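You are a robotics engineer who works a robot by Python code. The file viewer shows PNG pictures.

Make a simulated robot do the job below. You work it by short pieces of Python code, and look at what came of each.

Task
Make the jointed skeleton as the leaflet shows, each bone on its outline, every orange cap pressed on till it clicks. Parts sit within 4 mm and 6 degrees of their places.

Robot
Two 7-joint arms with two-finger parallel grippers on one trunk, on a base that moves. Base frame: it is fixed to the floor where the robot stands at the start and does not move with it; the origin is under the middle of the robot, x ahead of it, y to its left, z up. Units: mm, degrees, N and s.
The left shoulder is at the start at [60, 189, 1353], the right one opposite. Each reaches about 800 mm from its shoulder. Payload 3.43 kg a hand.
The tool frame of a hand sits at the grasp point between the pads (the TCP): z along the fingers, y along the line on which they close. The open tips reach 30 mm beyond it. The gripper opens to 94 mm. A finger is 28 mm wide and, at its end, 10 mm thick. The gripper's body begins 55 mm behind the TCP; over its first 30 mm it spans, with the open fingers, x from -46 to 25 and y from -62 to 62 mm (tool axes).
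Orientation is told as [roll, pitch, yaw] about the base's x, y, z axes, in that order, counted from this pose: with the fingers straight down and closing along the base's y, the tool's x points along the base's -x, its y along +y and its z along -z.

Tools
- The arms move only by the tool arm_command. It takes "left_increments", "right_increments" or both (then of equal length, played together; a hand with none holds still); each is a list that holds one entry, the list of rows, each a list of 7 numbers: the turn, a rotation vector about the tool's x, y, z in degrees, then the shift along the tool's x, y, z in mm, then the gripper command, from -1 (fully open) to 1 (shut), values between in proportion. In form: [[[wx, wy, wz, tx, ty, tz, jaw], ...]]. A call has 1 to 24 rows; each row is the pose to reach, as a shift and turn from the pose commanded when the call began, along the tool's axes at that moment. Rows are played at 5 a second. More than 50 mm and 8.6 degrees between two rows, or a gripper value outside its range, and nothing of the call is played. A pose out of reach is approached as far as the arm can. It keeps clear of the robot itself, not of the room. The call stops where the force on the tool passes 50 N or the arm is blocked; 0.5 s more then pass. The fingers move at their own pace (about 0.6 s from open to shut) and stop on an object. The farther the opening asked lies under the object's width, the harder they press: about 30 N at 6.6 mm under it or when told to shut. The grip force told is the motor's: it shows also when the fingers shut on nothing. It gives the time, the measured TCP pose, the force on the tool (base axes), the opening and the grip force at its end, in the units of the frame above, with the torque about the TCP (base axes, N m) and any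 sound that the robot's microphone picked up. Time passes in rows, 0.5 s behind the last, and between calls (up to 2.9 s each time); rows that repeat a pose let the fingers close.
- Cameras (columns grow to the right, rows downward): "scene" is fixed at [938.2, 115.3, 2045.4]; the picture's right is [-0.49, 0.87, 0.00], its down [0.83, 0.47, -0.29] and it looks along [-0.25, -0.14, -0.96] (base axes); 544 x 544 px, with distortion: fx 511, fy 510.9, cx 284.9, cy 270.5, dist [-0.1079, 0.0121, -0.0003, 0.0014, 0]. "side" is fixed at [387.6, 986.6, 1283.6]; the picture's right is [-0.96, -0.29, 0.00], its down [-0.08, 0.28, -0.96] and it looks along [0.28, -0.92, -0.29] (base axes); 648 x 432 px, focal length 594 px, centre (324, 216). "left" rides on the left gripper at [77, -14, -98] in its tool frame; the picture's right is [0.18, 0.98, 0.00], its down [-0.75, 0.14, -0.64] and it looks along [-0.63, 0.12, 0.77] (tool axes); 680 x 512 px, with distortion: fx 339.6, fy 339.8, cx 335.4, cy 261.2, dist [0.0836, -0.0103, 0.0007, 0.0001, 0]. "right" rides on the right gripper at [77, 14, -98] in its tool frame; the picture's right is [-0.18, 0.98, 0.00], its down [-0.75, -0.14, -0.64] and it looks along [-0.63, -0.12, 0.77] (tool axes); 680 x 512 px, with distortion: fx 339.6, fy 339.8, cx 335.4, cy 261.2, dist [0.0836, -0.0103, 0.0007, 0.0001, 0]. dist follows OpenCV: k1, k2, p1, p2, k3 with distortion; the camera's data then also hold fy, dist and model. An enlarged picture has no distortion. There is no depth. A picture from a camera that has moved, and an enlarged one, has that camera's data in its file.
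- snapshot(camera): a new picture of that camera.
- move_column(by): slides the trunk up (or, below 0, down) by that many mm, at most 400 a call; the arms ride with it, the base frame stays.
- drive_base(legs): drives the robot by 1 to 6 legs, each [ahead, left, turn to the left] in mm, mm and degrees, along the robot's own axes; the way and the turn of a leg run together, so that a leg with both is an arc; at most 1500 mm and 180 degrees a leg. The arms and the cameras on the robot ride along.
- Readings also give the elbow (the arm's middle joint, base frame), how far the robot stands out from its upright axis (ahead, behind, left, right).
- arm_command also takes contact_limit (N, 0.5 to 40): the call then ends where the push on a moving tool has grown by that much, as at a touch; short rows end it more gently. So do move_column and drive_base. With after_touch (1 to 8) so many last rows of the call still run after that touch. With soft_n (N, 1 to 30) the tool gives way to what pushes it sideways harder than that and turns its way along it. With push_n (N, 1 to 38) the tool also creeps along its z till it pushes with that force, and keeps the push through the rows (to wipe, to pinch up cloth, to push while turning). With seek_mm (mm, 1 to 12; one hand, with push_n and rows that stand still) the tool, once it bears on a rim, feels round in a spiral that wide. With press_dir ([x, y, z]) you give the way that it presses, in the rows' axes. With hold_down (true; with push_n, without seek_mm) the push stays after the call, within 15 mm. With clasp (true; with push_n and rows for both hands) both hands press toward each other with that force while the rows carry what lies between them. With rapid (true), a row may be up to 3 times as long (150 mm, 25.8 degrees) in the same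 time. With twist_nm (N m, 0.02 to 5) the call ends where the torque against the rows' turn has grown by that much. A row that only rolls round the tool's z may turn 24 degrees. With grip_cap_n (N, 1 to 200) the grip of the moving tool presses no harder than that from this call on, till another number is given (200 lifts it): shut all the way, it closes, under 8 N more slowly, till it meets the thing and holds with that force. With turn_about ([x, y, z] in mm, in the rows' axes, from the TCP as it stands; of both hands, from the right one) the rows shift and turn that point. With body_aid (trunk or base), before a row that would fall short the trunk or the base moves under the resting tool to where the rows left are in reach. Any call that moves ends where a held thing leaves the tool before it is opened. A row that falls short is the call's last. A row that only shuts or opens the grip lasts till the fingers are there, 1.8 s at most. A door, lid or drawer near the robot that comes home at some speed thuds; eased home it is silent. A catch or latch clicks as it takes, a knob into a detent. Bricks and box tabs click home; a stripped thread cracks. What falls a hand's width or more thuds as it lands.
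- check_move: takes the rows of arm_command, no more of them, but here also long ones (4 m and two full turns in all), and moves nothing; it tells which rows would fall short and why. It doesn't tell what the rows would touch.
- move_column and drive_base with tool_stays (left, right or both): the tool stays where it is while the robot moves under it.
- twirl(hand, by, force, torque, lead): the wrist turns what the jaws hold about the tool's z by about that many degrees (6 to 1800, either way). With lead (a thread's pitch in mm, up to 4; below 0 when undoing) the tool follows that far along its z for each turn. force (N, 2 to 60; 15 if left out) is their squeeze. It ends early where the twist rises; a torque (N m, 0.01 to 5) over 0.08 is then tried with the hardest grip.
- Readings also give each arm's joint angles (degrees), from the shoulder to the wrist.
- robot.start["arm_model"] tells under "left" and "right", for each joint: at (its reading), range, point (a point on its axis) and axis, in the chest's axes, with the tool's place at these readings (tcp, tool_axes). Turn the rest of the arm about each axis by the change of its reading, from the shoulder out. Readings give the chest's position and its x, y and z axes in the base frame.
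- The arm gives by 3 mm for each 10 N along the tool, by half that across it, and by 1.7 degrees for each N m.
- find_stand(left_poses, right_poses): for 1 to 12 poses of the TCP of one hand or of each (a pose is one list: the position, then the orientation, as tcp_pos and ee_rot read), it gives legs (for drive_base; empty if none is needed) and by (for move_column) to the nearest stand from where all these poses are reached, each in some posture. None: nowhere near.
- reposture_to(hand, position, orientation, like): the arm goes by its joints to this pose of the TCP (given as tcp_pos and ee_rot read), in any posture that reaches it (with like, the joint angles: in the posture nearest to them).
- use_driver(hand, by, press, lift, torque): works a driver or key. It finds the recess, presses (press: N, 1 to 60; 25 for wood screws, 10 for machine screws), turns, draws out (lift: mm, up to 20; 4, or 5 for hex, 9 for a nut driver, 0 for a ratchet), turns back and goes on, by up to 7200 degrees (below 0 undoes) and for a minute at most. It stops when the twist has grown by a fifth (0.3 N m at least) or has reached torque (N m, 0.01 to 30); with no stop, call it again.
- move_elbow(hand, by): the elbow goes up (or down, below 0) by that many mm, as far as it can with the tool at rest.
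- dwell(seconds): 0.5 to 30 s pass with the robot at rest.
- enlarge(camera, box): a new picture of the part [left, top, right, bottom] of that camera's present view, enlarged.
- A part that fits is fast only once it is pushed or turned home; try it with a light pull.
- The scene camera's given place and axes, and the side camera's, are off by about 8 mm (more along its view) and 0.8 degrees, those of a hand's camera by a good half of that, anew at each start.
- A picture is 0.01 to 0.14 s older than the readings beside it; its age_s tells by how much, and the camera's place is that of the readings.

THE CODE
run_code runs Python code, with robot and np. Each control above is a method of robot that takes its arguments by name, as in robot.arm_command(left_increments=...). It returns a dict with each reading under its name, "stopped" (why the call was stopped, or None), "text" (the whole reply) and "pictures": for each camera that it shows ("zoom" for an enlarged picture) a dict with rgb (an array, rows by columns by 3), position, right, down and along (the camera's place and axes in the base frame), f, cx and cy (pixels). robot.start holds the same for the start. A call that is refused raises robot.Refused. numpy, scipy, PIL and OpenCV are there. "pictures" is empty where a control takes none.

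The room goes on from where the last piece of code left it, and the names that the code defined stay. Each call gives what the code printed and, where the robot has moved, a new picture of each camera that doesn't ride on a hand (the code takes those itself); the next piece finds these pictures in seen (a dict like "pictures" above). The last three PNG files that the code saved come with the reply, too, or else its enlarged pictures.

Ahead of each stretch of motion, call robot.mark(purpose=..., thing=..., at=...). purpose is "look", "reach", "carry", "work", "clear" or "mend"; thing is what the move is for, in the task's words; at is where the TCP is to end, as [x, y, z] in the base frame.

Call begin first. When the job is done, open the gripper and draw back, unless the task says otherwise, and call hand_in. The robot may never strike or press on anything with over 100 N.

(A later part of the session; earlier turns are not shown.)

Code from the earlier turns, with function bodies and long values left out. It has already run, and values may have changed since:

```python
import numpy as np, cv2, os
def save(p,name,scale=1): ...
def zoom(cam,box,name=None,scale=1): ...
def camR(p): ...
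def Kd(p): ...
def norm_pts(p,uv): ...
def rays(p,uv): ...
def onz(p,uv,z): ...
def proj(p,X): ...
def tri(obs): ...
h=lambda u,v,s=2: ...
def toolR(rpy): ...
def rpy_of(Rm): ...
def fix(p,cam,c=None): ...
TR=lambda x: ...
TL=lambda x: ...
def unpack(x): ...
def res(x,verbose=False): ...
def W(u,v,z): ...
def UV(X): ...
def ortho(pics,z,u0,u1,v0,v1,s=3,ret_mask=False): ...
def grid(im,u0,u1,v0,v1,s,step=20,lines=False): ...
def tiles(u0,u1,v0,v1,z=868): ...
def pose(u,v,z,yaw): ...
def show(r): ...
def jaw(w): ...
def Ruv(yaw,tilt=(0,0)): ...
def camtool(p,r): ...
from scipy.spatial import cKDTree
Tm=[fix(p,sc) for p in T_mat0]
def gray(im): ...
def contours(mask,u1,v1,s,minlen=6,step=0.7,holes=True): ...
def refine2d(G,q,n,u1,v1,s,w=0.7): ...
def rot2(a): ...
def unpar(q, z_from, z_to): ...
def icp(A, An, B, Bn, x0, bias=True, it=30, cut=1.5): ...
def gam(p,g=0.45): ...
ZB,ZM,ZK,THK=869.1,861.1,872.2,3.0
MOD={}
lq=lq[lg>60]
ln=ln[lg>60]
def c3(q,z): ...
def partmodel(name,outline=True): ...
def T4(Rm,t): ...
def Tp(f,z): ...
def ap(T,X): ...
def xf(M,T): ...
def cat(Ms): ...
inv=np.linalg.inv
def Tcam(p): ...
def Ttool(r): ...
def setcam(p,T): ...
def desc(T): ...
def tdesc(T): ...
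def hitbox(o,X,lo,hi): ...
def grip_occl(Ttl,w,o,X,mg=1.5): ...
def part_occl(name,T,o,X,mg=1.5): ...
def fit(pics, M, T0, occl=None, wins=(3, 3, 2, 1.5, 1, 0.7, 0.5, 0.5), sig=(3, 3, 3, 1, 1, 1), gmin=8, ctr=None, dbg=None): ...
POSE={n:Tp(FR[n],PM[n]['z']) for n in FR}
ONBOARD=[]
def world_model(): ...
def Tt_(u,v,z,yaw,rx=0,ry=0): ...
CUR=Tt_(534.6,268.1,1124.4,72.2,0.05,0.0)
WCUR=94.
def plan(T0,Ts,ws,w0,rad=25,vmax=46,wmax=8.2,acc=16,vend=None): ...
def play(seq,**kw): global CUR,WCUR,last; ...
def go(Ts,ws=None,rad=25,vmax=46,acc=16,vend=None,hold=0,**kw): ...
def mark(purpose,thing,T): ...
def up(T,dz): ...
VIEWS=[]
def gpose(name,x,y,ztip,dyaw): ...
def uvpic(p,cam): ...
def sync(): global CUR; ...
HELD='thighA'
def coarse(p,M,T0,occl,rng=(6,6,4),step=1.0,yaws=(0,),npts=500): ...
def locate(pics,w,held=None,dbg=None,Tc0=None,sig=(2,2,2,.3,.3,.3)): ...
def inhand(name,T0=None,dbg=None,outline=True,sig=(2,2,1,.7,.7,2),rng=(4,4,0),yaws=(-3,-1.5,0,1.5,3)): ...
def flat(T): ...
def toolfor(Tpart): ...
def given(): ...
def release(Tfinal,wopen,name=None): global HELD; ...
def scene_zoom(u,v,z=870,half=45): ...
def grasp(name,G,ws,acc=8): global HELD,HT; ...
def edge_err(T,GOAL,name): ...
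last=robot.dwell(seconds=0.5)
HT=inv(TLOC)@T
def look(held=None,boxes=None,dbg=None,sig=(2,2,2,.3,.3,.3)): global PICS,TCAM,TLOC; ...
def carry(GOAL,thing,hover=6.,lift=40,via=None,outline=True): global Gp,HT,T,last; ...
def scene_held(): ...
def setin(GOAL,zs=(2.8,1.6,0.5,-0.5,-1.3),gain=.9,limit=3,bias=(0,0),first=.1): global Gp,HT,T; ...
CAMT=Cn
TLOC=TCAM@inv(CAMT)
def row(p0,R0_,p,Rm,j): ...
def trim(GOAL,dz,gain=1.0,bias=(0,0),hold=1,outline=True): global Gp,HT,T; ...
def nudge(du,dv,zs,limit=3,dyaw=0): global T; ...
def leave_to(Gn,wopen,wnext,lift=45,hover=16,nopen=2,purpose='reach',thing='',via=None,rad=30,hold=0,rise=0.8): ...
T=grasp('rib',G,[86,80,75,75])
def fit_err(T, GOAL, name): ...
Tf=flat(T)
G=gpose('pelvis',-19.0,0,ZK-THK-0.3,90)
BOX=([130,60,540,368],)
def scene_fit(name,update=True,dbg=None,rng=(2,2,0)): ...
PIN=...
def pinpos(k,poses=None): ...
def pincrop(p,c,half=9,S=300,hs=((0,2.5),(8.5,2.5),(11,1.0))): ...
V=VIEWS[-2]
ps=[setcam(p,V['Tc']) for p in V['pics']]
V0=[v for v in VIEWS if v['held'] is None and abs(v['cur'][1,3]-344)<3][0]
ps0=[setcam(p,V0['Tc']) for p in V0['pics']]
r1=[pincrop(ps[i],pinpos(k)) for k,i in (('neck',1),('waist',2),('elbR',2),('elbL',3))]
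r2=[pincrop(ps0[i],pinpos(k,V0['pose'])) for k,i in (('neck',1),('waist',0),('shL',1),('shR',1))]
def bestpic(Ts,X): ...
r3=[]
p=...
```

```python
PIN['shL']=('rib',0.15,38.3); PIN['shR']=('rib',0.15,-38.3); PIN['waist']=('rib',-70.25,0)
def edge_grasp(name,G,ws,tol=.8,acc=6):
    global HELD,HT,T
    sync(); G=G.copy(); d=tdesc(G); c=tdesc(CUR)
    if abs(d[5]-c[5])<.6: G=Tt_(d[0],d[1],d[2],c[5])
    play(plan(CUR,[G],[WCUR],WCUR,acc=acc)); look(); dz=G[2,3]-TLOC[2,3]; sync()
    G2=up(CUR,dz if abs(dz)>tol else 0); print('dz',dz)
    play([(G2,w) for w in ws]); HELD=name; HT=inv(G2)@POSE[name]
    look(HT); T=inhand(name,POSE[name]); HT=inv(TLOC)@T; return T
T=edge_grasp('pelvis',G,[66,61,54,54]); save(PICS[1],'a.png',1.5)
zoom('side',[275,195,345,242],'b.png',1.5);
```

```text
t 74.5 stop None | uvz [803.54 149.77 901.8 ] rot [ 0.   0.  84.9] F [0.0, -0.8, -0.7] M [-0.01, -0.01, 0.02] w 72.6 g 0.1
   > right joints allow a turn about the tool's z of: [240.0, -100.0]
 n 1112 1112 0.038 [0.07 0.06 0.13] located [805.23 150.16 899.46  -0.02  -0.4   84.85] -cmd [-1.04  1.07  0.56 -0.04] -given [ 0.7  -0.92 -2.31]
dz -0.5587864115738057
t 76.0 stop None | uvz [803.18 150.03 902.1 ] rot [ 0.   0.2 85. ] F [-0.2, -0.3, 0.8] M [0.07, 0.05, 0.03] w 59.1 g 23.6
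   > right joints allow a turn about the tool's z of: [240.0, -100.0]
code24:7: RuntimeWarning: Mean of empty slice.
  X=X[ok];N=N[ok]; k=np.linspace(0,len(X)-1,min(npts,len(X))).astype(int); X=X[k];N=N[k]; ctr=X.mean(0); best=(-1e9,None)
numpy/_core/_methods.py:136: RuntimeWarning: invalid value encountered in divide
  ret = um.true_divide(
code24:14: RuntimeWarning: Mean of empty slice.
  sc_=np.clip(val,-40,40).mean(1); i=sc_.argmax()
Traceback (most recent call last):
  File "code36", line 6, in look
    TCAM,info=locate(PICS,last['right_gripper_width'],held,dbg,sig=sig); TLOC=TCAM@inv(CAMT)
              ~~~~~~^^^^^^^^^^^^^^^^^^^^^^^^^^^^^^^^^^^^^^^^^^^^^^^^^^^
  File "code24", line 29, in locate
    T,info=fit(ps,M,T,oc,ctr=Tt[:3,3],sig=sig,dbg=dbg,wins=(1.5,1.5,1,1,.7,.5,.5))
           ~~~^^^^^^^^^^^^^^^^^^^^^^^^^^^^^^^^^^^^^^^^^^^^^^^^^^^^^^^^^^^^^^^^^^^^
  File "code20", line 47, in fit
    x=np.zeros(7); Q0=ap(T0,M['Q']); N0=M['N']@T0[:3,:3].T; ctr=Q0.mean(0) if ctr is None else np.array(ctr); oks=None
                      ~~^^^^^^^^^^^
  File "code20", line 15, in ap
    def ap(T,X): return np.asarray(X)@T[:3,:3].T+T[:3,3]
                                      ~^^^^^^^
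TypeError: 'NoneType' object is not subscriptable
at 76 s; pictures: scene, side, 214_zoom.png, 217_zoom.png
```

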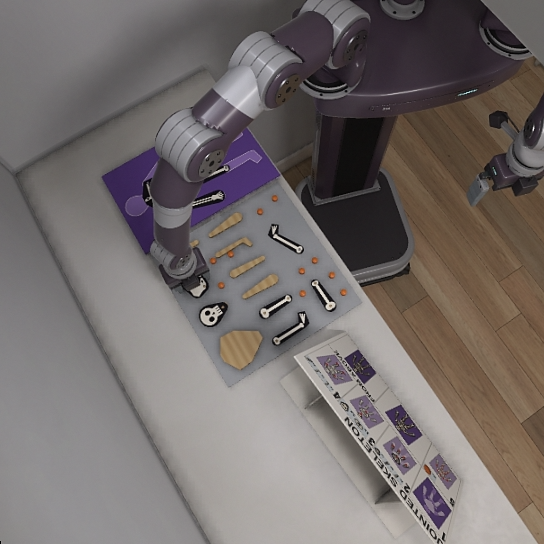

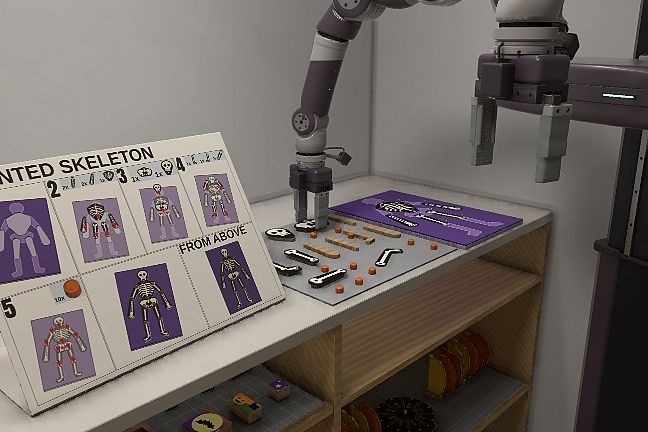

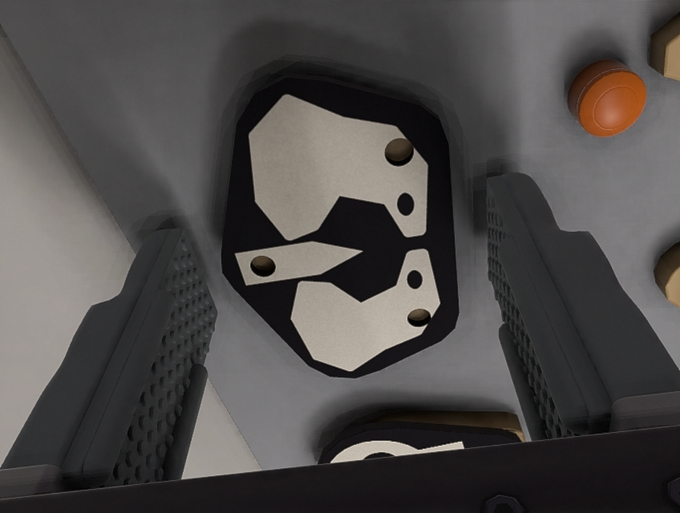

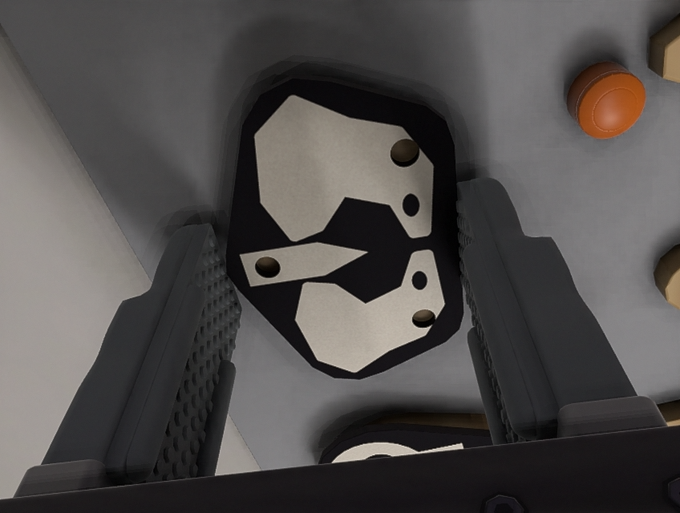

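```python
def pics_only():
    global PICS
    p=robot.snapshot(camera='right')['pictures']['right']; PICS=[p]+[zoom('right',b) for b in BOX]
def edge_grasp(name,G,ws,tol=.8,acc=6,**kw):
    global HELD,HT,T,TLOC,TCAM
    sync(); G=G.copy(); d=tdesc(G); c=tdesc(CUR)
    if abs(d[5]-c[5])<.6: G=Tt_(d[0],d[1],d[2],c[5])
    play(plan(CUR,[G],[WCUR],WCUR,acc=acc),**kw); look(); dz=G[2,3]-TLOC[2,3]; sync()
    dz=dz if abs(dz)>tol else 0; G2=up(CUR,dz); print('dz',dz)
    play([(G2,w) for w in ws]); HELD=name; TLOC=up(TLOC,dz); TCAM=TLOC@CAMT
    pics_only(); T=inhand(name,POSE[name],sig=(2,2,1.5,1,1,2)); HT=inv(TLOC)@T; return T
T=inhand('pelvis',POSE['pelvis'],sig=(2,2,1.5,1,1,2)); HT=inv(TLOC)@T
def goal_from(name,keys,z=ZB+THK,yaw=None):
    Hh=MOD[name]['holes'][:,:2]; Pn=np.array([pinpos(k)[:2] for k in keys])
    if yaw is None:
        a=Hh-Hh.mean(0); b=Pn-Pn.mean(0); yaw=np.degrees(np.arctan2((a[:,0]*b[:,1]-a[:,1]*b[:,0]).sum(),(a*b).sum()))
    t=Pn.mean(0)-rot2(yaw)@Hh.mean(0); print('goal',t,yaw,'misfit',(Hh@rot2(yaw).T+t-Pn).round(2).tolist()); return Tp([*t,yaw],z)
KEYS=['waist','hipL','hipR']; GOAL=goal_from('pelvis',KEYS)
def hole_err(T,keys=None):
    e=ap(T,c3(MOD[HELD]['holes'][:,:2],-THK))-np.array([pinpos(k) for k in (keys or KEYS)]); print(' holes-pins',e.round(2).tolist()); return e
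carry(GOAL,'pelvis',hover=14.5,lift=38); hole_err(T); save(gam(PICS[0],.6),'a.png',2)
```

```text
pelvis {'n': 1572, 'of': 1644, 'mad': 0.044, 'bias': np.float64(-0.03), 'sd': array([0.02, 0.06, 0.1 , 0.09, 0.11, 0.05])} 
 world [823.99 147.8  872.66   0.01  -0.26  -5.06] in tool [  0.86 -18.89  26.8    0.39  -0.24  89.91]
goal [ 704.88 -101.61] 0.19355212328377108 misfit [[-0.59, 0.13], [0.4, 0.24], [0.19, -0.38]]
rows 15
t 79.0 stop None | uvz [ 686.17 -104.27  914.4 ] rot [ 0.3 -0.1 90.3] F [-0.2, -0.5, 0.6] M [-0.01, -0.01, 0.01] w 59.1 g 23.6
   > right joints allow a turn about the tool's z of: [360.0, -220.0]
 n 3571 3839 0.05 [0.05 0.03 0.06] located [ 686.65 -103.91  912.21    0.23   -0.43   90.35] -cmd [ 0.67 -2.94 -1.19  0.24] -given [ 1.64 -2.53 -1.99]
pelvis {'n': 1412, 'of': 1644, 'mad': 0.044, 'bias': np.float64(-0.03), 'sd': array([0.02, 0.07, 0.12, 0.11, 0.13, 0.06])} 
 world [ 705.44 -104.44  885.3     0.09   -0.01    0.44] in tool [  0.85 -18.9   26.83   0.34  -0.23  89.91]
 goal [ 704.88 -101.61  872.1     0.      0.      0.19] err [ 0.57 -2.83 13.2   0.09 -0.01  0.24] worst 3.1127629159666514
 holes-pins [[-0.02, -2.7, 13.2], [0.86, -2.75, 13.24], [0.86, -3.37, 13.16]]
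at 79 s; pictures: scene, side, a.png
```

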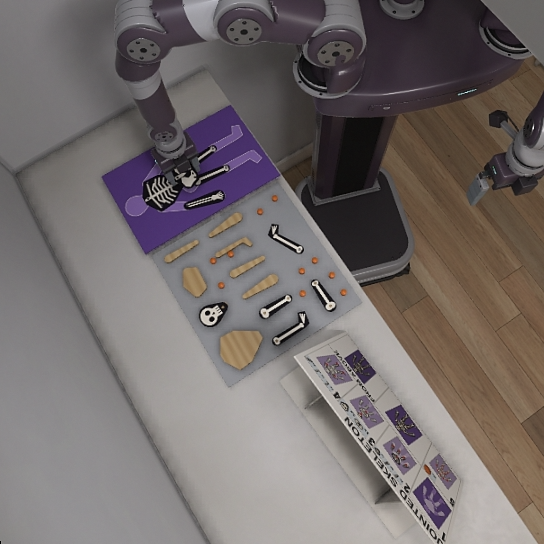

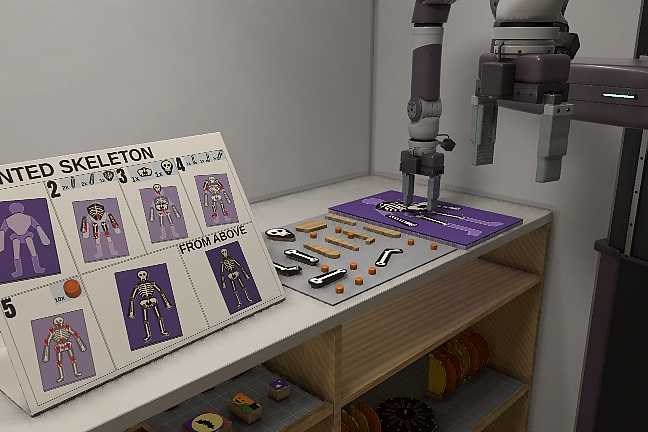

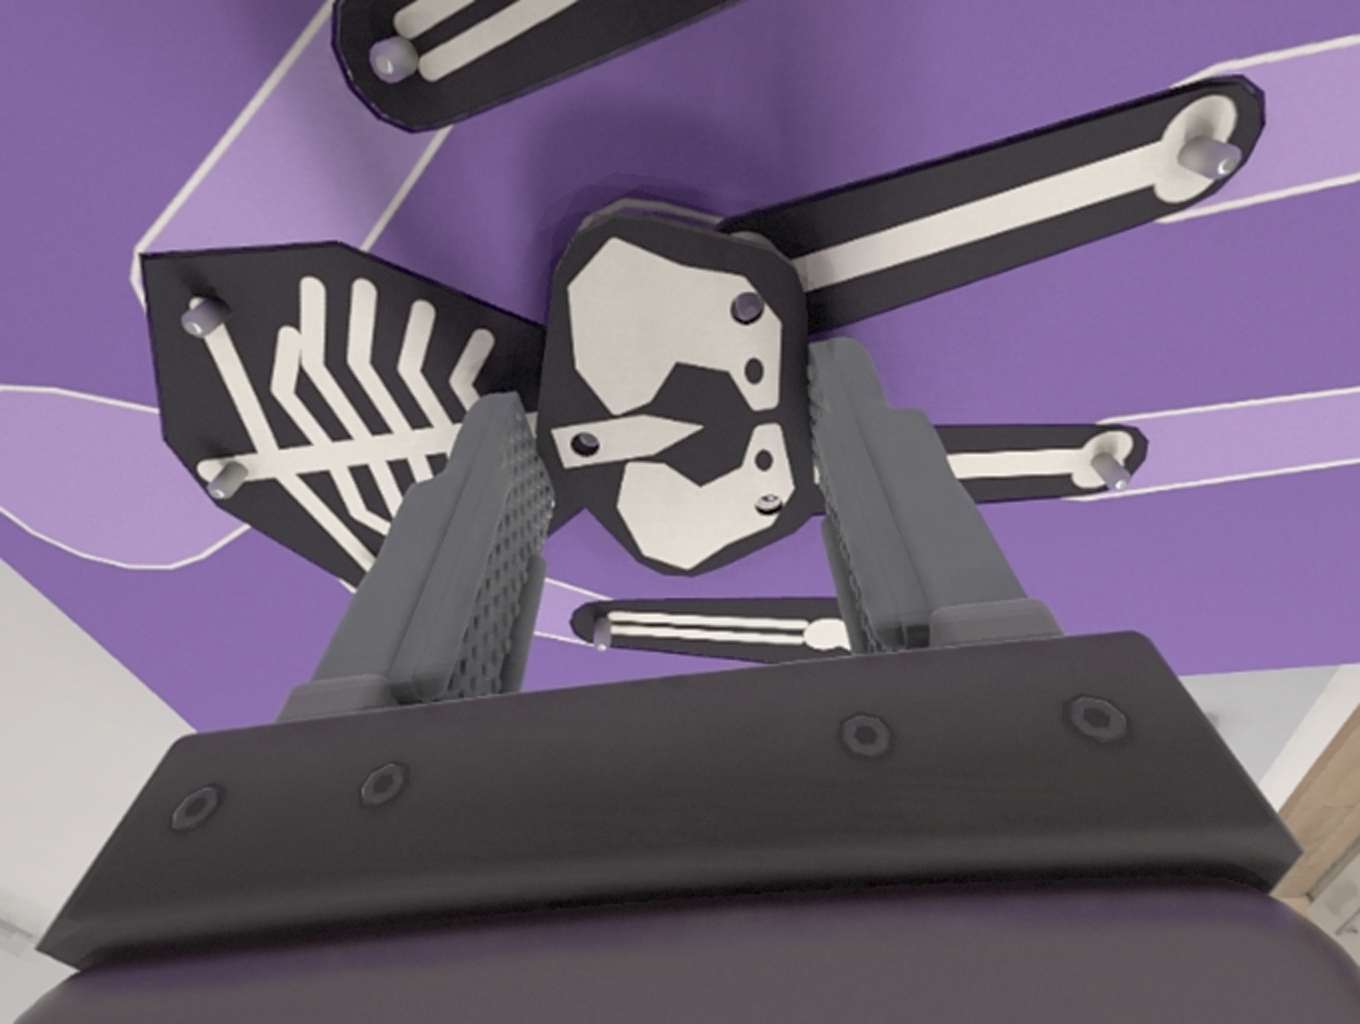

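```python
def hand_fit(name,update=True):
    ps=[setcam(p,TCAM) for p in PICS]
    def oc(o,X):
        hit=grip_occl(TLOC,last['right_gripper_width'],o,X)
        if HELD in MOD: hit|=part_occl(HELD,TLOC@HT,o,X,2.)
        for n in ONBOARD:
            if n!=name and POSE[n][2,3]>POSE[name][2,3]+1: hit|=part_occl(n,POSE[n],o,X,1.5)
        return hit
    try: T_,info=fit(ps,partmodel(name,False),POSE[name],oc,wins=(1.5,1,.7,.5,.5),sig=(1,1,.001,.001,.001,1),gmin=20)
    except Exception as e: print(' hand',name,'hidden'); return
    good=info['n']>100 and info['n']>.6*info['of'] and info['sd'][:2].max()<.15
    print(' hand',name,(desc(T_)-desc(POSE[name]))[[0,1,5]],info['n'],info['of'],info['sd'][[0,1,5]],'' if good else 'weak')
    if update and good: POSE[name]=flat(T_)
def align(dz,bias=(0,0),gain=1.,dyaw=0,hold=1):
    global T,HT
    e=hole_err(TLOC@HT).mean(0); sync(); a=tdesc(CUR); d=np.r_[-gain*e[:2]+bias,dz-e[2],0,0,dyaw]
    play([(Tt_(*(a+f*d)[[0,1,2,5,3,4]]),WCUR) for f in [.6,1]+[1]*hold])
    look(HT); T=inhand(HELD); HT=inv(TLOC)@T; print(' yaw err',desc(T)[5]-desc(GOAL)[5]); return hole_err(T)
for n in('rib','thighA','thighB'): hand_fit(n,False)
e=align(11.6,bias=(0,-.6)); save(gam(PICS[1],.6),'a.png',1.5)
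```

```text
hand rib [ 0.   -0.02 -0.01] 1428 1445 [0.02 0.03 0.05] 
 hand thighA [-0.15 -0.02  0.03] 397 400 [0.13 0.03 0.08] 
 hand thighB [-0.16  0.11  0.07] 138 145 [0.18 0.23 0.4 ] weak
 holes-pins [[-0.02, -2.7, 13.2], [0.86, -2.75, 13.24], [0.86, -3.37, 13.16]]
t 79.9 stop None | uvz [ 685.04 -100.45  913.8 ] rot [ 0.2 -0.1 90.3] F [0.8, 0.2, -1.2] M [-0.01, -0.02, -0.04] w 59.1 g 23.5
   > right joints allow a turn about the tool's z of: [360.0, -220.0]
 n 3858 4110 0.051 [0.04 0.02 0.05] located [ 686.53 -101.21  911.56    0.13   -0.42   90.33] -cmd [ 0.45  0.37  0.95 -0.01] -given [ 1.33 -2.56 -2.9 ]
pelvis {'n': 1421, 'of': 1644, 'mad': 0.044, 'bias': np.float64(-0.03), 'sd': array([0.02, 0.07, 0.12, 0.1 , 0.12, 0.06])} 
 world [ 705.38 -101.74  884.68    0.08   -0.1     0.42] in tool [  0.84 -18.9   26.83   0.33  -0.22  89.91]
 yaw err 0.2300159240944776
 holes-pins [[-0.08, 0.0, 12.58], [0.81, -0.04, 12.55], [0.79, -0.66, 12.48]]
at 80 s; pictures: scene, side, a.png
```

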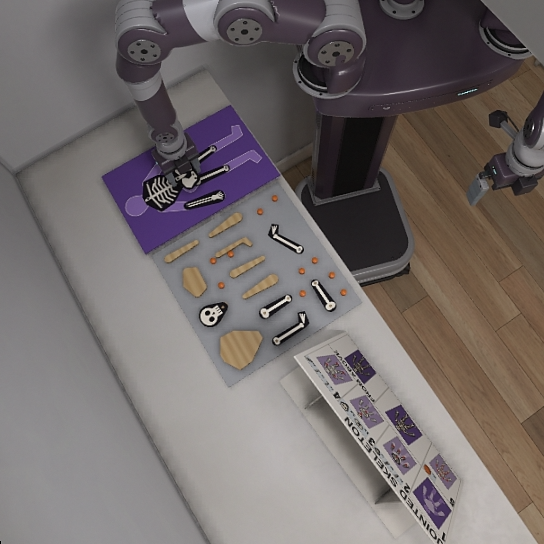

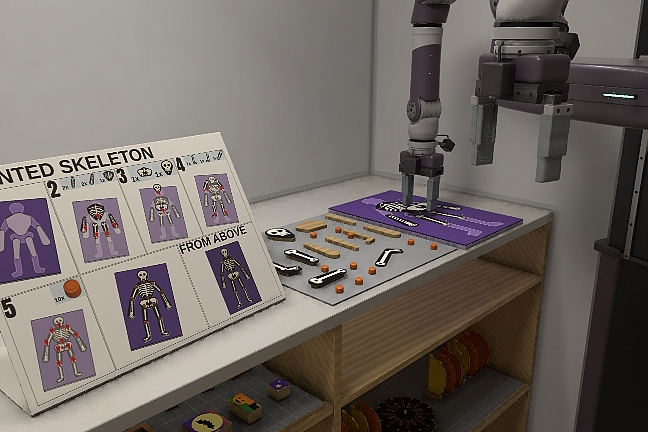

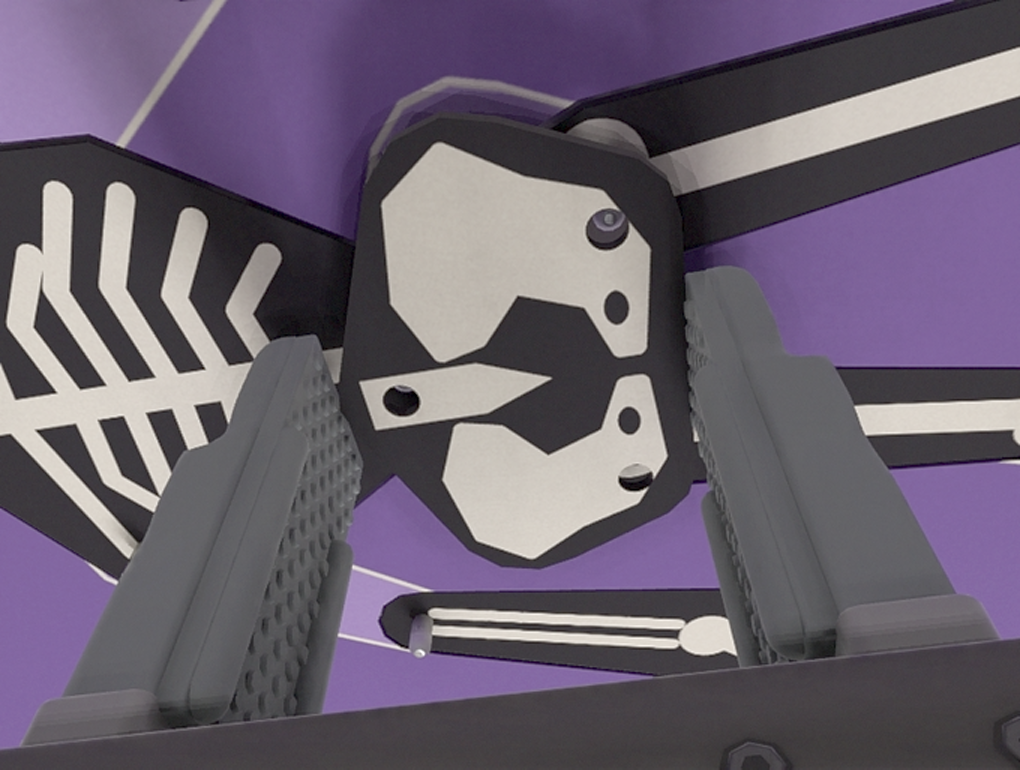

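```python
def lower(du,dv,limit=4,extra=1.2,step=1.8):
    global T
    e=hole_err(TLOC@HT).mean(0); sync(); a=tdesc(CUR); D=e[2]+extra; n=int(np.ceil(D/step)); zs=-np.linspace(0,D,n+1)[1:]; zs[0]*=.5
    play([(Tt_(a[0]+du,a[1]+dv,a[2]+z,a[5],a[3],a[4]),WCUR) for z in zs],contact_limit=limit)
    look(HT); T=inhand(HELD,outline=False,rng=(1.4,1.4,0),yaws=(-1,0,1),sig=(2,2,2,2,2,2)); print(' err',desc(T)-desc(GOAL)); return hole_err(T)
e=lower(-.35,.1); save(gam(PICS[1],.6),'a.png',1.5)
```

```text
holes-pins [[-0.08, 0.0, 12.58], [0.81, -0.04, 12.55], [0.79, -0.66, 12.48]]
t 82.2 stop stopped in row 8 (right hand): the force on the tool changed by as much as was asked; the commanded pose now lies on the row's line, as far along as the tool got | uvz [685.9  -98.86 902.5 ] rot [ 0.  -0.1 90.5] F [-0.6, 0.3, -0.2] M [0.02, -0.01, -0.01] w 59.1 g 23.0
   > right joints allow a turn about the tool's z of: [360.0, -220.0]
   > stopped in row 8 (right hand): the force on the tool changed by as much as was asked; the commanded pose now lies on the row's line, as far along as the tool got
 n 2790 3017 0.074 [0.06 0.04 0.07] located [ 686.67 -100.12  899.11    0.24   -0.26   90.33] -cmd [0.49 0.99 1.29 0.  ] -given [ 1.15 -1.89 -4.09]
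pelvis {'n': 1106, 'of': 1112, 'mad': 0.042, 'bias': np.float64(-0.04), 'sd': array([0.02, 0.08, 0.14, 0.12, 0.15, 0.06])} 
 world [ 705.46 -100.71  872.17   -0.14    0.04    0.43] in tool [  0.82 -18.9   26.86   0.41  -0.2   89.9 ]
 err [ 0.58  0.9   0.07 -0.14  0.04  0.24]
 holes-pins [[-0.01, 1.03, 0.07], [0.88, 0.98, 0.03], [0.87, 0.36, 0.15]]
at 82 s; pictures: scene, side, a.png
```

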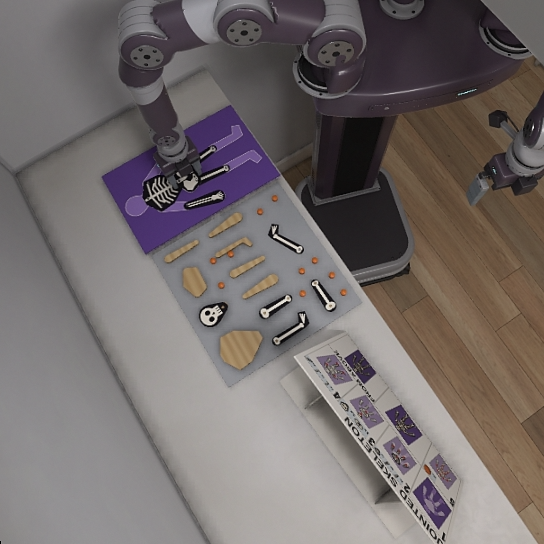

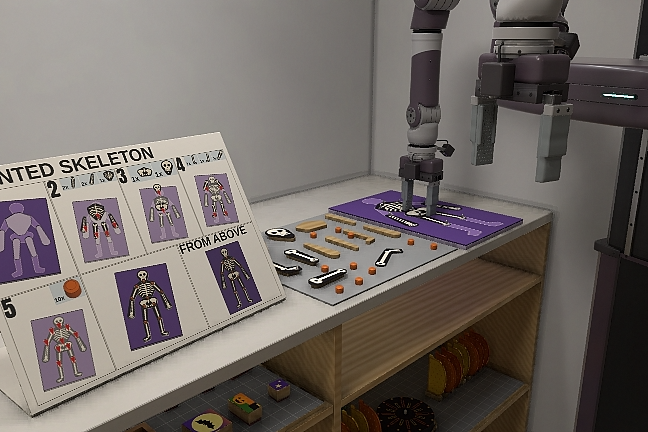

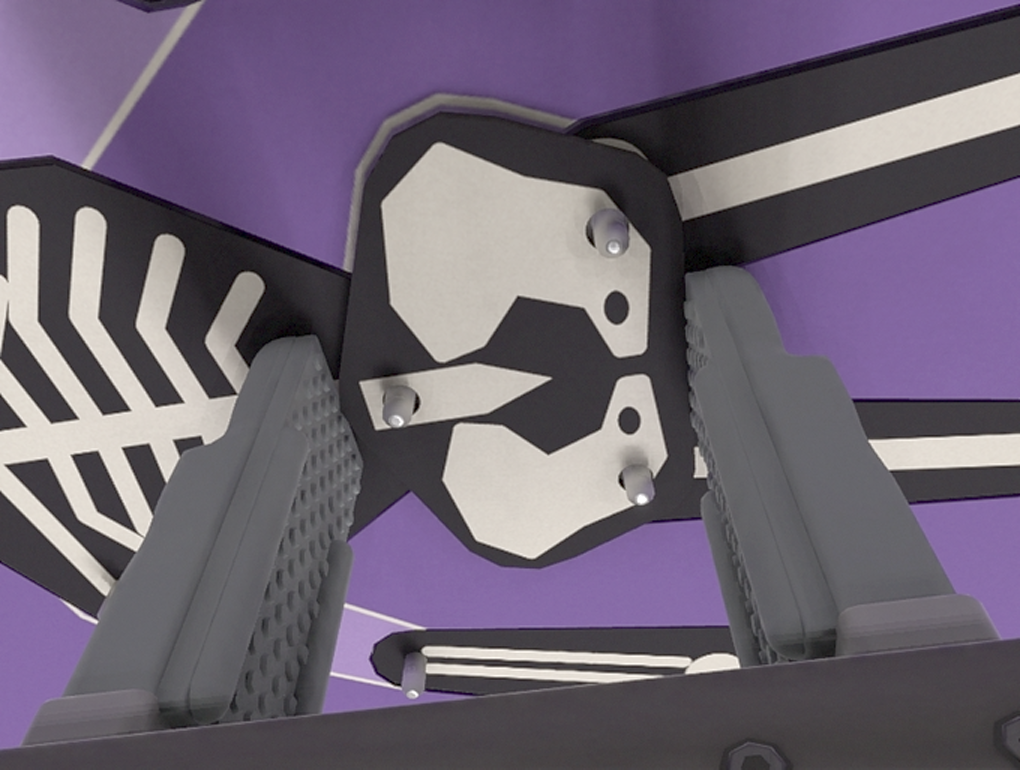

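```python
sync(); Tf=flat(T); Tf[2,3]=ZB+THK; release(Tf,72)
for n in('rib','thighA','thighB'): hand_fit(n)
o=MOD['skull']['oq']; print(o[o[:,1].argmax()],o[o[:,1].argmin()])
MOD['skull']['holes'][0,:2]=[0.1,0.0]
xs=(o[o[:,1].argmax(),0]+o[o[:,1].argmin(),0])/2
G=gpose('skull',xs,0,ZK-THK-0.3,0); print(tdesc(G))
leave_to(G,70,67,thing='skull',hover=11,lift=44,hold=1,rise=1.2)
BOX=([130,20,540,328],)
look(dbg='a.png'); THING='skull'
for n in ('pelvis','rib','thighA','thighB'): p=scene_fit(n)
p=scene_zoom(700,-102); save(p,'b.png',2)
```

```text
hand rib [ 0.01  0.08 -0.15] 1392 1408 [0.02 0.03 0.05] 
 hand thighA [0.38 0.02 0.01] 387 393 [0.13 0.03 0.07] 
 hand thighB [0.47 0.37 0.32] 132 139 [0.16 0.19 0.36] weak
[36.07 27.07] [ 36.31 -27.09]
[812.85 243.97 898.9    0.     0.     3.4 ]
rows 20
t 86.9 stop None | uvz [811.27 244.71 911.9 ] rot [-0.1  0.   3.6] F [0.7, 0.4, 0.1] M [-0.02, -0.03, -0.02] w 67.1 g 0.1
   > right joints allow a turn about the tool's z of: [150.0, -190.0]
 n 920 920 0.039 [0.11 0.13 0.2 ] located [814.06 244.47 909.6   -0.01  -0.13   3.5 ] -cmd [ 1.21  0.5  -0.3   0.1 ] -given [ 0.05 -0.03 -2.12]
scene pelvis HIDDEN was [ 705.46 -100.71    0.43] 314 556 0.034
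scene rib [ 775.48 -101.52    0.08] was [ 775.82 -101.26    0.15] 1363 1363 0.029
scene thighA HIDDEN was [ 666.9  -125.44    7.14] 14 244 0.229
scene thighB HIDDEN was [666.52 -77.91  -7.09] 7 246 0.048
at 87 s; pictures: scene, side, a.png, b.png
```

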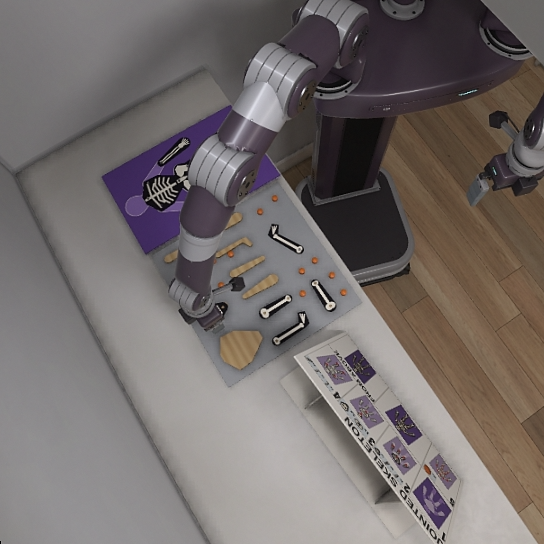

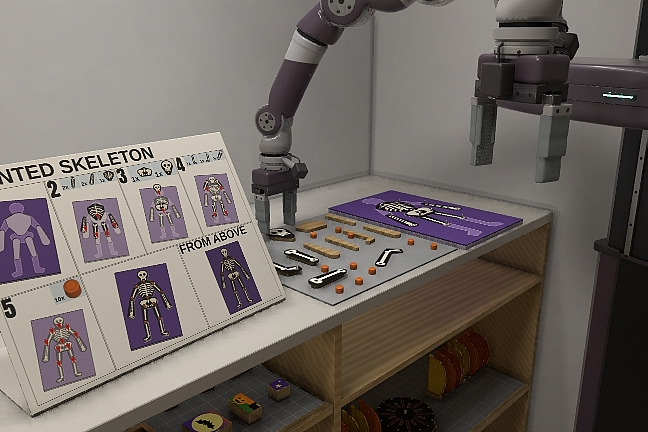

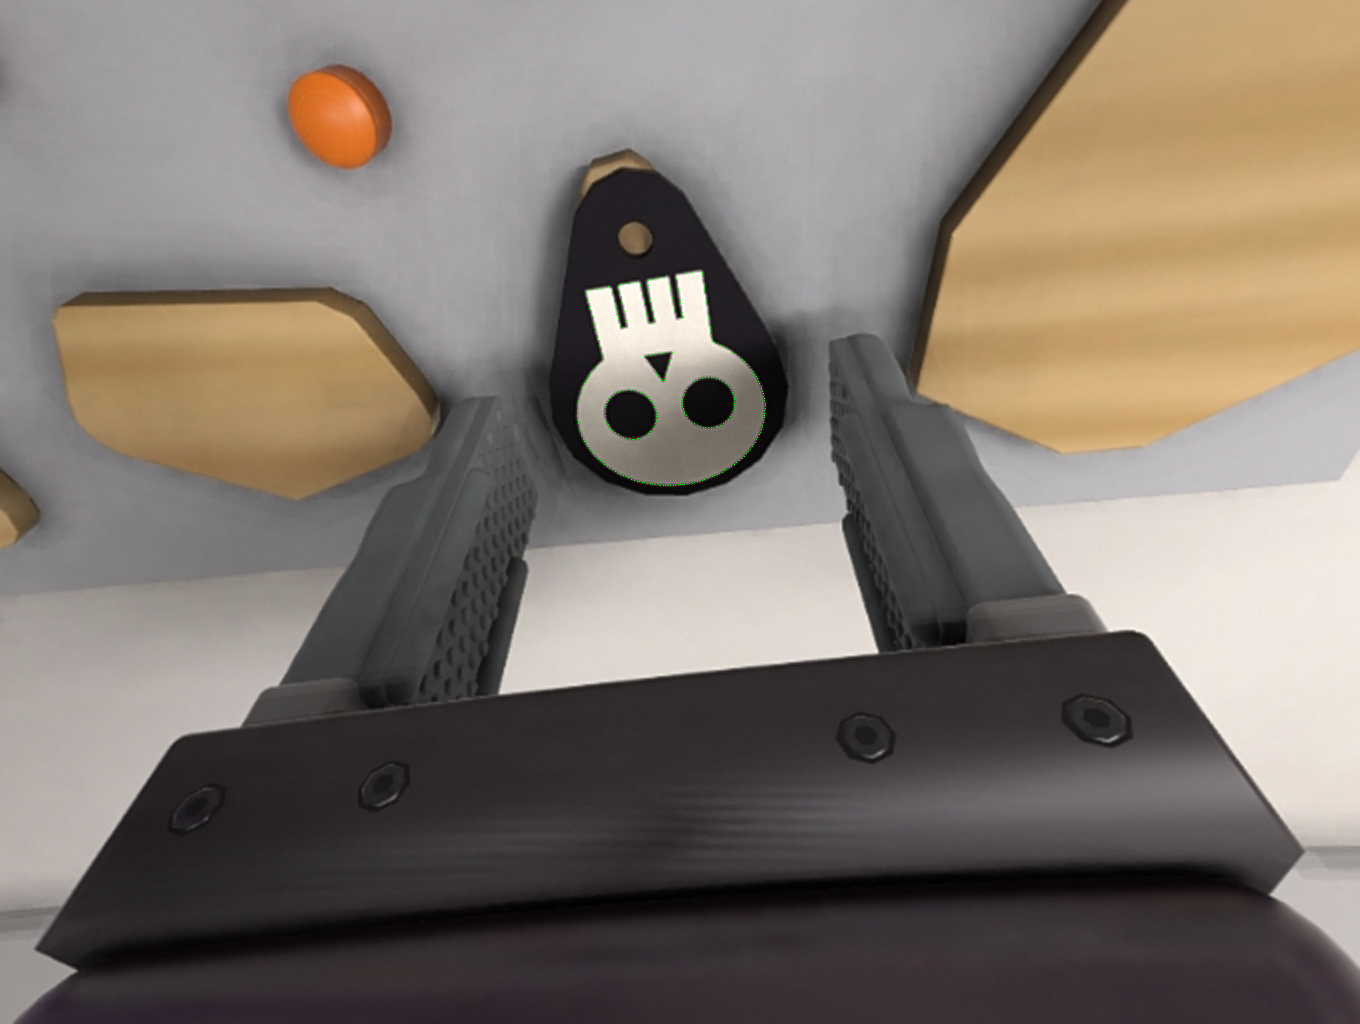

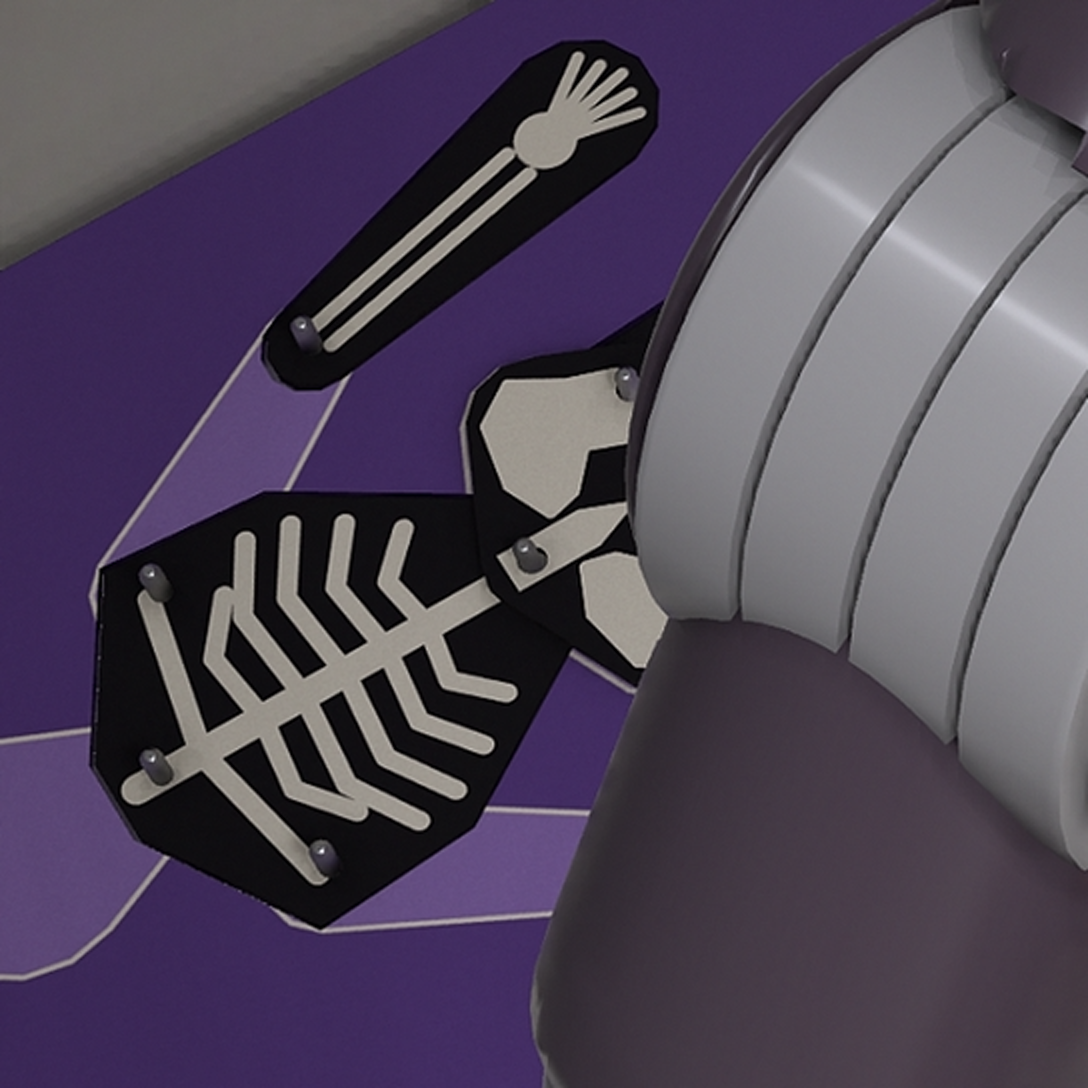

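```python
T=edge_grasp('skull',G,[61,56,48,48]); save(PICS[1],'b.png',1.2)
# nominal places of the upper bones from the white outlines
def outline_goal(name,x0):
    o=MOD[name]['oq']@rot2(x0[2]).T+x0[:2]; d,_=cKDTree(o).query(lq); k=d<3
    q=lq[k]; n=ln[k]; 
    _,j=cKDTree(o).query(q); on=(MOD[name]['on']@rot2(x0[2]).T)[j]; s=(n*on).sum(1)>.8   # inner edge of the line
    x,rms,fr=icp(MOD[name]['oq'],MOD[name]['on'],q[s],n[s],x0,cut=.8); print(name,x,round(rms,2),round(fr,2)); return x[:3]
NOM={'skull':outline_goal('skull',np.array([795.8,-101.85,0.])),'pelvis':outline_goal('pelvis',np.array([705.2,-101.85,0.])),
     'shinR':outline_goal('shinR',np.array([586.6,-136.,0.])),'shinL':outline_goal('shinL',np.array([586.8,-68.,0.])),
     'uarmA':outline_goal('uarmA',np.array([775.7,-63.5,-31.5])),'uarmB':outline_goal('uarmB',np.array([775.7,-140.2,31.5]))}
if 51<last['right_gripper_width']<56:
    KEYS=['neck']; GOAL=goal_from('skull',KEYS,yaw=0.1)
    carry(GOAL,'skull',hover=14.5,lift=38); hole_err(T); save(gam(PICS[0],.6),'a.png',2)
```

```text
t 87.9 stop None | uvz [810.01 243.48 901.4 ] rot [-0.1  0.   3.6] F [-0.3, 0.3, 0.1] M [-0.02, 0.04, 0.01] w 67.1 g 0.0
   > right joints allow a turn about the tool's z of: [150.0, -190.0]
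 n 920 920 0.037 [0.09 0.08 0.18] located [812.66 243.19 899.48  -0.02  -0.19   3.49] -cmd [-0.19 -0.78  0.58 -0.01] -given [ 0.34  0.33 -2.99]
dz 0
t 89.5 stop None | uvz [809.74 243.33 901.5 ] rot [-0.3  0.2  3.4] F [0.4, -0.2, 0.8] M [-0.01, -0.01, -0.03] w 52.4 g 17.4
   > right joints allow a turn about the tool's z of: [150.0, -190.0]
skull {'n': 1350, 'of': 1366, 'mad': 0.046, 'bias': np.float64(-0.04), 'sd': array([0.07, 0.02, 0.14, 0.16, 0.15, 0.07])} 
 world [776.62 241.63 873.08  -1.02   0.37   2.6 ] in tool [36.15  0.64 26.28  1.01  0.56  0.89]
skull [ 795.7  -101.76    0.15    0.09] 0.08 0.68
pelvis [ 705.26 -101.89   -0.07    0.09] 0.06 0.39
shinR [ 586.56 -136.14   -0.02    0.1 ] 0.09 0.73
shinL [587.04 -67.87   0.07   0.13] 0.07 0.78
uarmA [772.23 -61.48 -31.7   -0.11] 0.03 0.39
uarmB [ 776.75 -139.25   31.83    0.18] 0.1 0.46
goal [ 795.38 -101.49] 0.1 misfit [[0.0, 0.0]]
rows 17
t 93.2 stop None | uvz [ 827.58 -100.99  915.9 ] rot [0.1 0.1 0.7] F [0.6, -0.2, 0.9] M [0.03, -0.01, 0.01] w 52.4 g 17.2
   > right joints allow a turn about the tool's z of: [190.0, -150.0]
 n 1299 1341 0.029 [0.18 0.1  0.24] located [ 829.78 -103.79  912.47    0.22    0.06    0.66] -cmd [-1.67 -2.3  -0.53 -0.33] -given [ 0.45 -0.56 -4.06]
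skull {'n': 1216, 'of': 1366, 'mad': 0.045, 'bias': np.float64(-0.04), 'sd': array([0.09, 0.03, 0.17, 0.18, 0.17, 0.08])} 
 world [ 793.66 -103.46  886.12   -0.83    0.54   -0.24] in tool [36.08  0.64 26.4   1.04  0.48  0.9 ]
 goal [ 795.38 -101.49  872.1     0.      0.      0.1 ] err [-1.72 -1.97 14.02 -0.83  0.54 -0.34] worst 2.939758964856061
 holes-pins [[-1.75, -2.02, 14.02]]
at 93 s; pictures: scene, side, b.png, a.png
```

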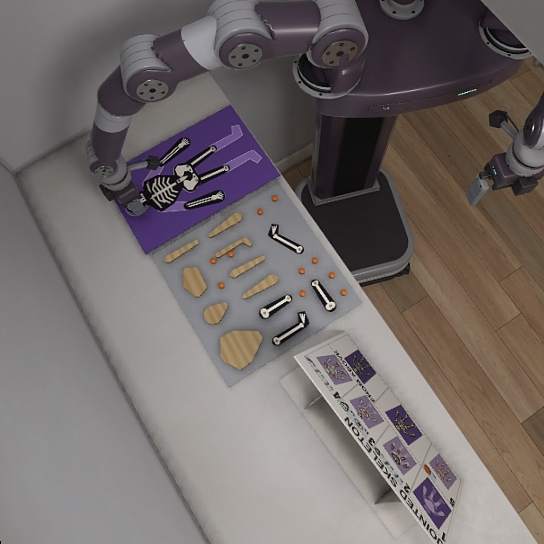

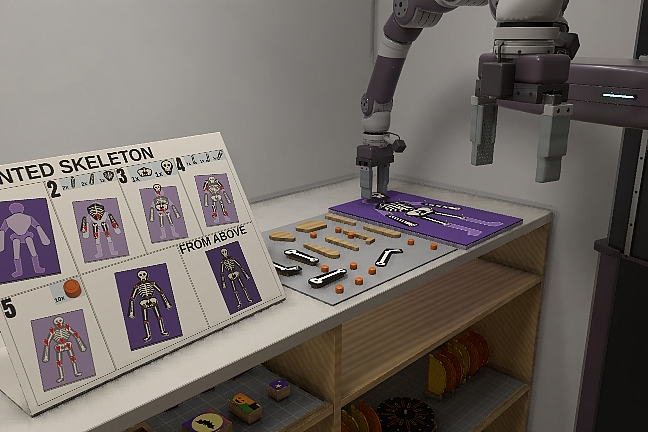

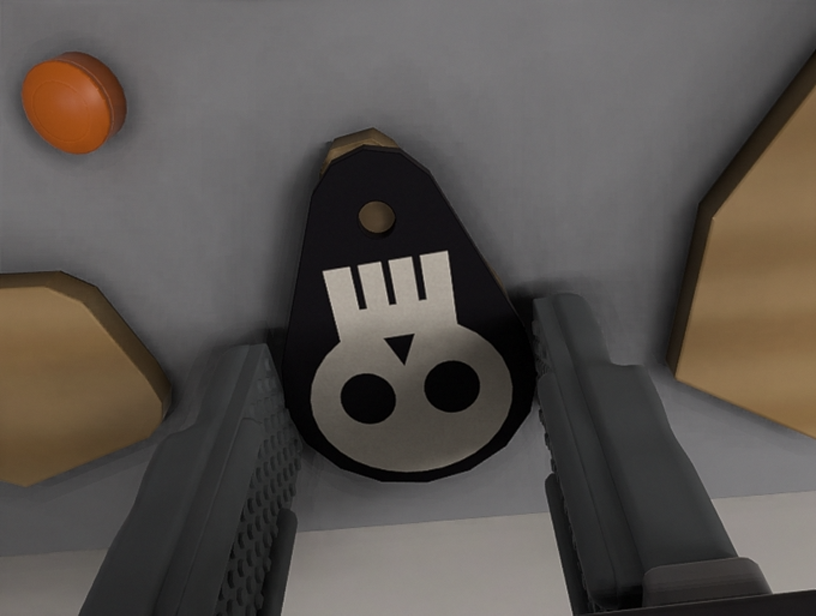

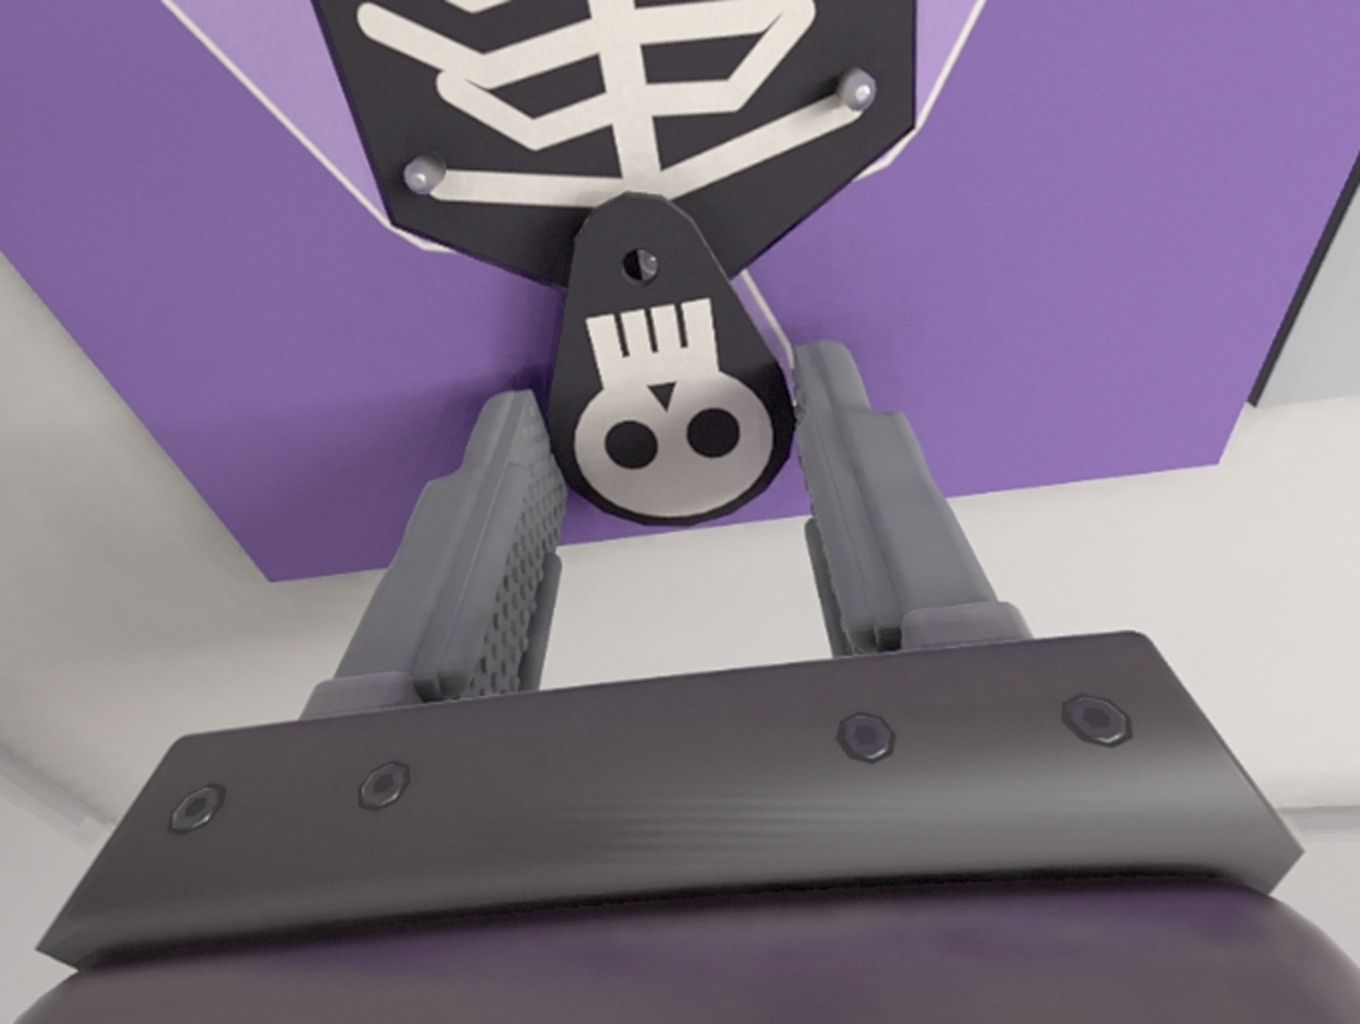

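```python
e=align(11.8,bias=(0,-.6))
if np.abs(e[:,:2]).max()<1.2:
    m=e.mean(0); e=lower(-.6*m[0],-.6*m[1]-.2,limit=3)
save(gam(PICS[1],.6),'a.png',1.5)
```

```text
holes-pins [[-1.75, -2.02, 14.02]]
t 94.6 stop None | uvz [828.05 -99.73 913.3 ] rot [0.1 0.1 0.7] F [0.9, -0.1, -0.7] M [-0.01, -0.03, 0.02] w 52.4 g 17.7
   > right joints allow a turn about the tool's z of: [190.0, -150.0]
 n 1198 1239 0.029 [0.16 0.1  0.25] located [ 830.92 -101.29  909.46    0.23    0.08    0.63] -cmd [-0.61  1.08 -0.79 -0.03] -given [ 0.12 -1.   -2.37]
skull {'n': 1270, 'of': 1366, 'mad': 0.044, 'bias': np.float64(-0.03), 'sd': array([0.08, 0.03, 0.16, 0.18, 0.17, 0.08])} 
 world [ 794.7  -100.91  883.33   -0.85    0.66   -0.29] in tool [36.18  0.68 26.18  1.07  0.57  0.93]
 yaw err -0.3888826012022
 holes-pins [[-0.72, 0.54, 11.23]]
 holes-pins [[-0.72, 0.54, 11.23]]
t 96.8 stop stopped in row 7 (right hand): the force on the tool changed by as much as was asked; the commanded pose now lies on the row's line, as far along as the tool got | uvz [828.27 -99.95 901.7 ] rot [0.2 0.1 0.7] F [0.0, -0.1, 1.3] M [0.02, -0.01, -0.01] w 52.4 g 17.7
   > right joints allow a turn about the tool's z of: [190.0, -150.0]
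   > stopped in row 7 (right hand): the force on the tool changed by as much as was asked; the commanded pose now lies on the row's line, as far along as the tool got
 n 1155 1196 0.028 [0.12 0.08 0.24] located [ 832.02 -101.38  898.86    0.31    0.06    0.66] -cmd [0.67 0.43 1.83 0.03] -given [ 1.23 -1.66 -2.95]
skull {'n': 920, 'of': 920, 'mad': 0.038, 'bias': np.float64(-0.04), 'sd': array([0.12, 0.03, 0.21, 0.21, 0.2 , 0.08])} 
 world [ 795.92 -101.    872.44   -0.79    0.48   -0.26] in tool [36.06  0.66 26.45  1.11  0.41  0.93]
 err [ 0.55  0.49  0.34 -0.79  0.48 -0.36]
 holes-pins [[0.52, 0.45, 0.34]]
at 97 s; pictures: scene, side, a.png
```

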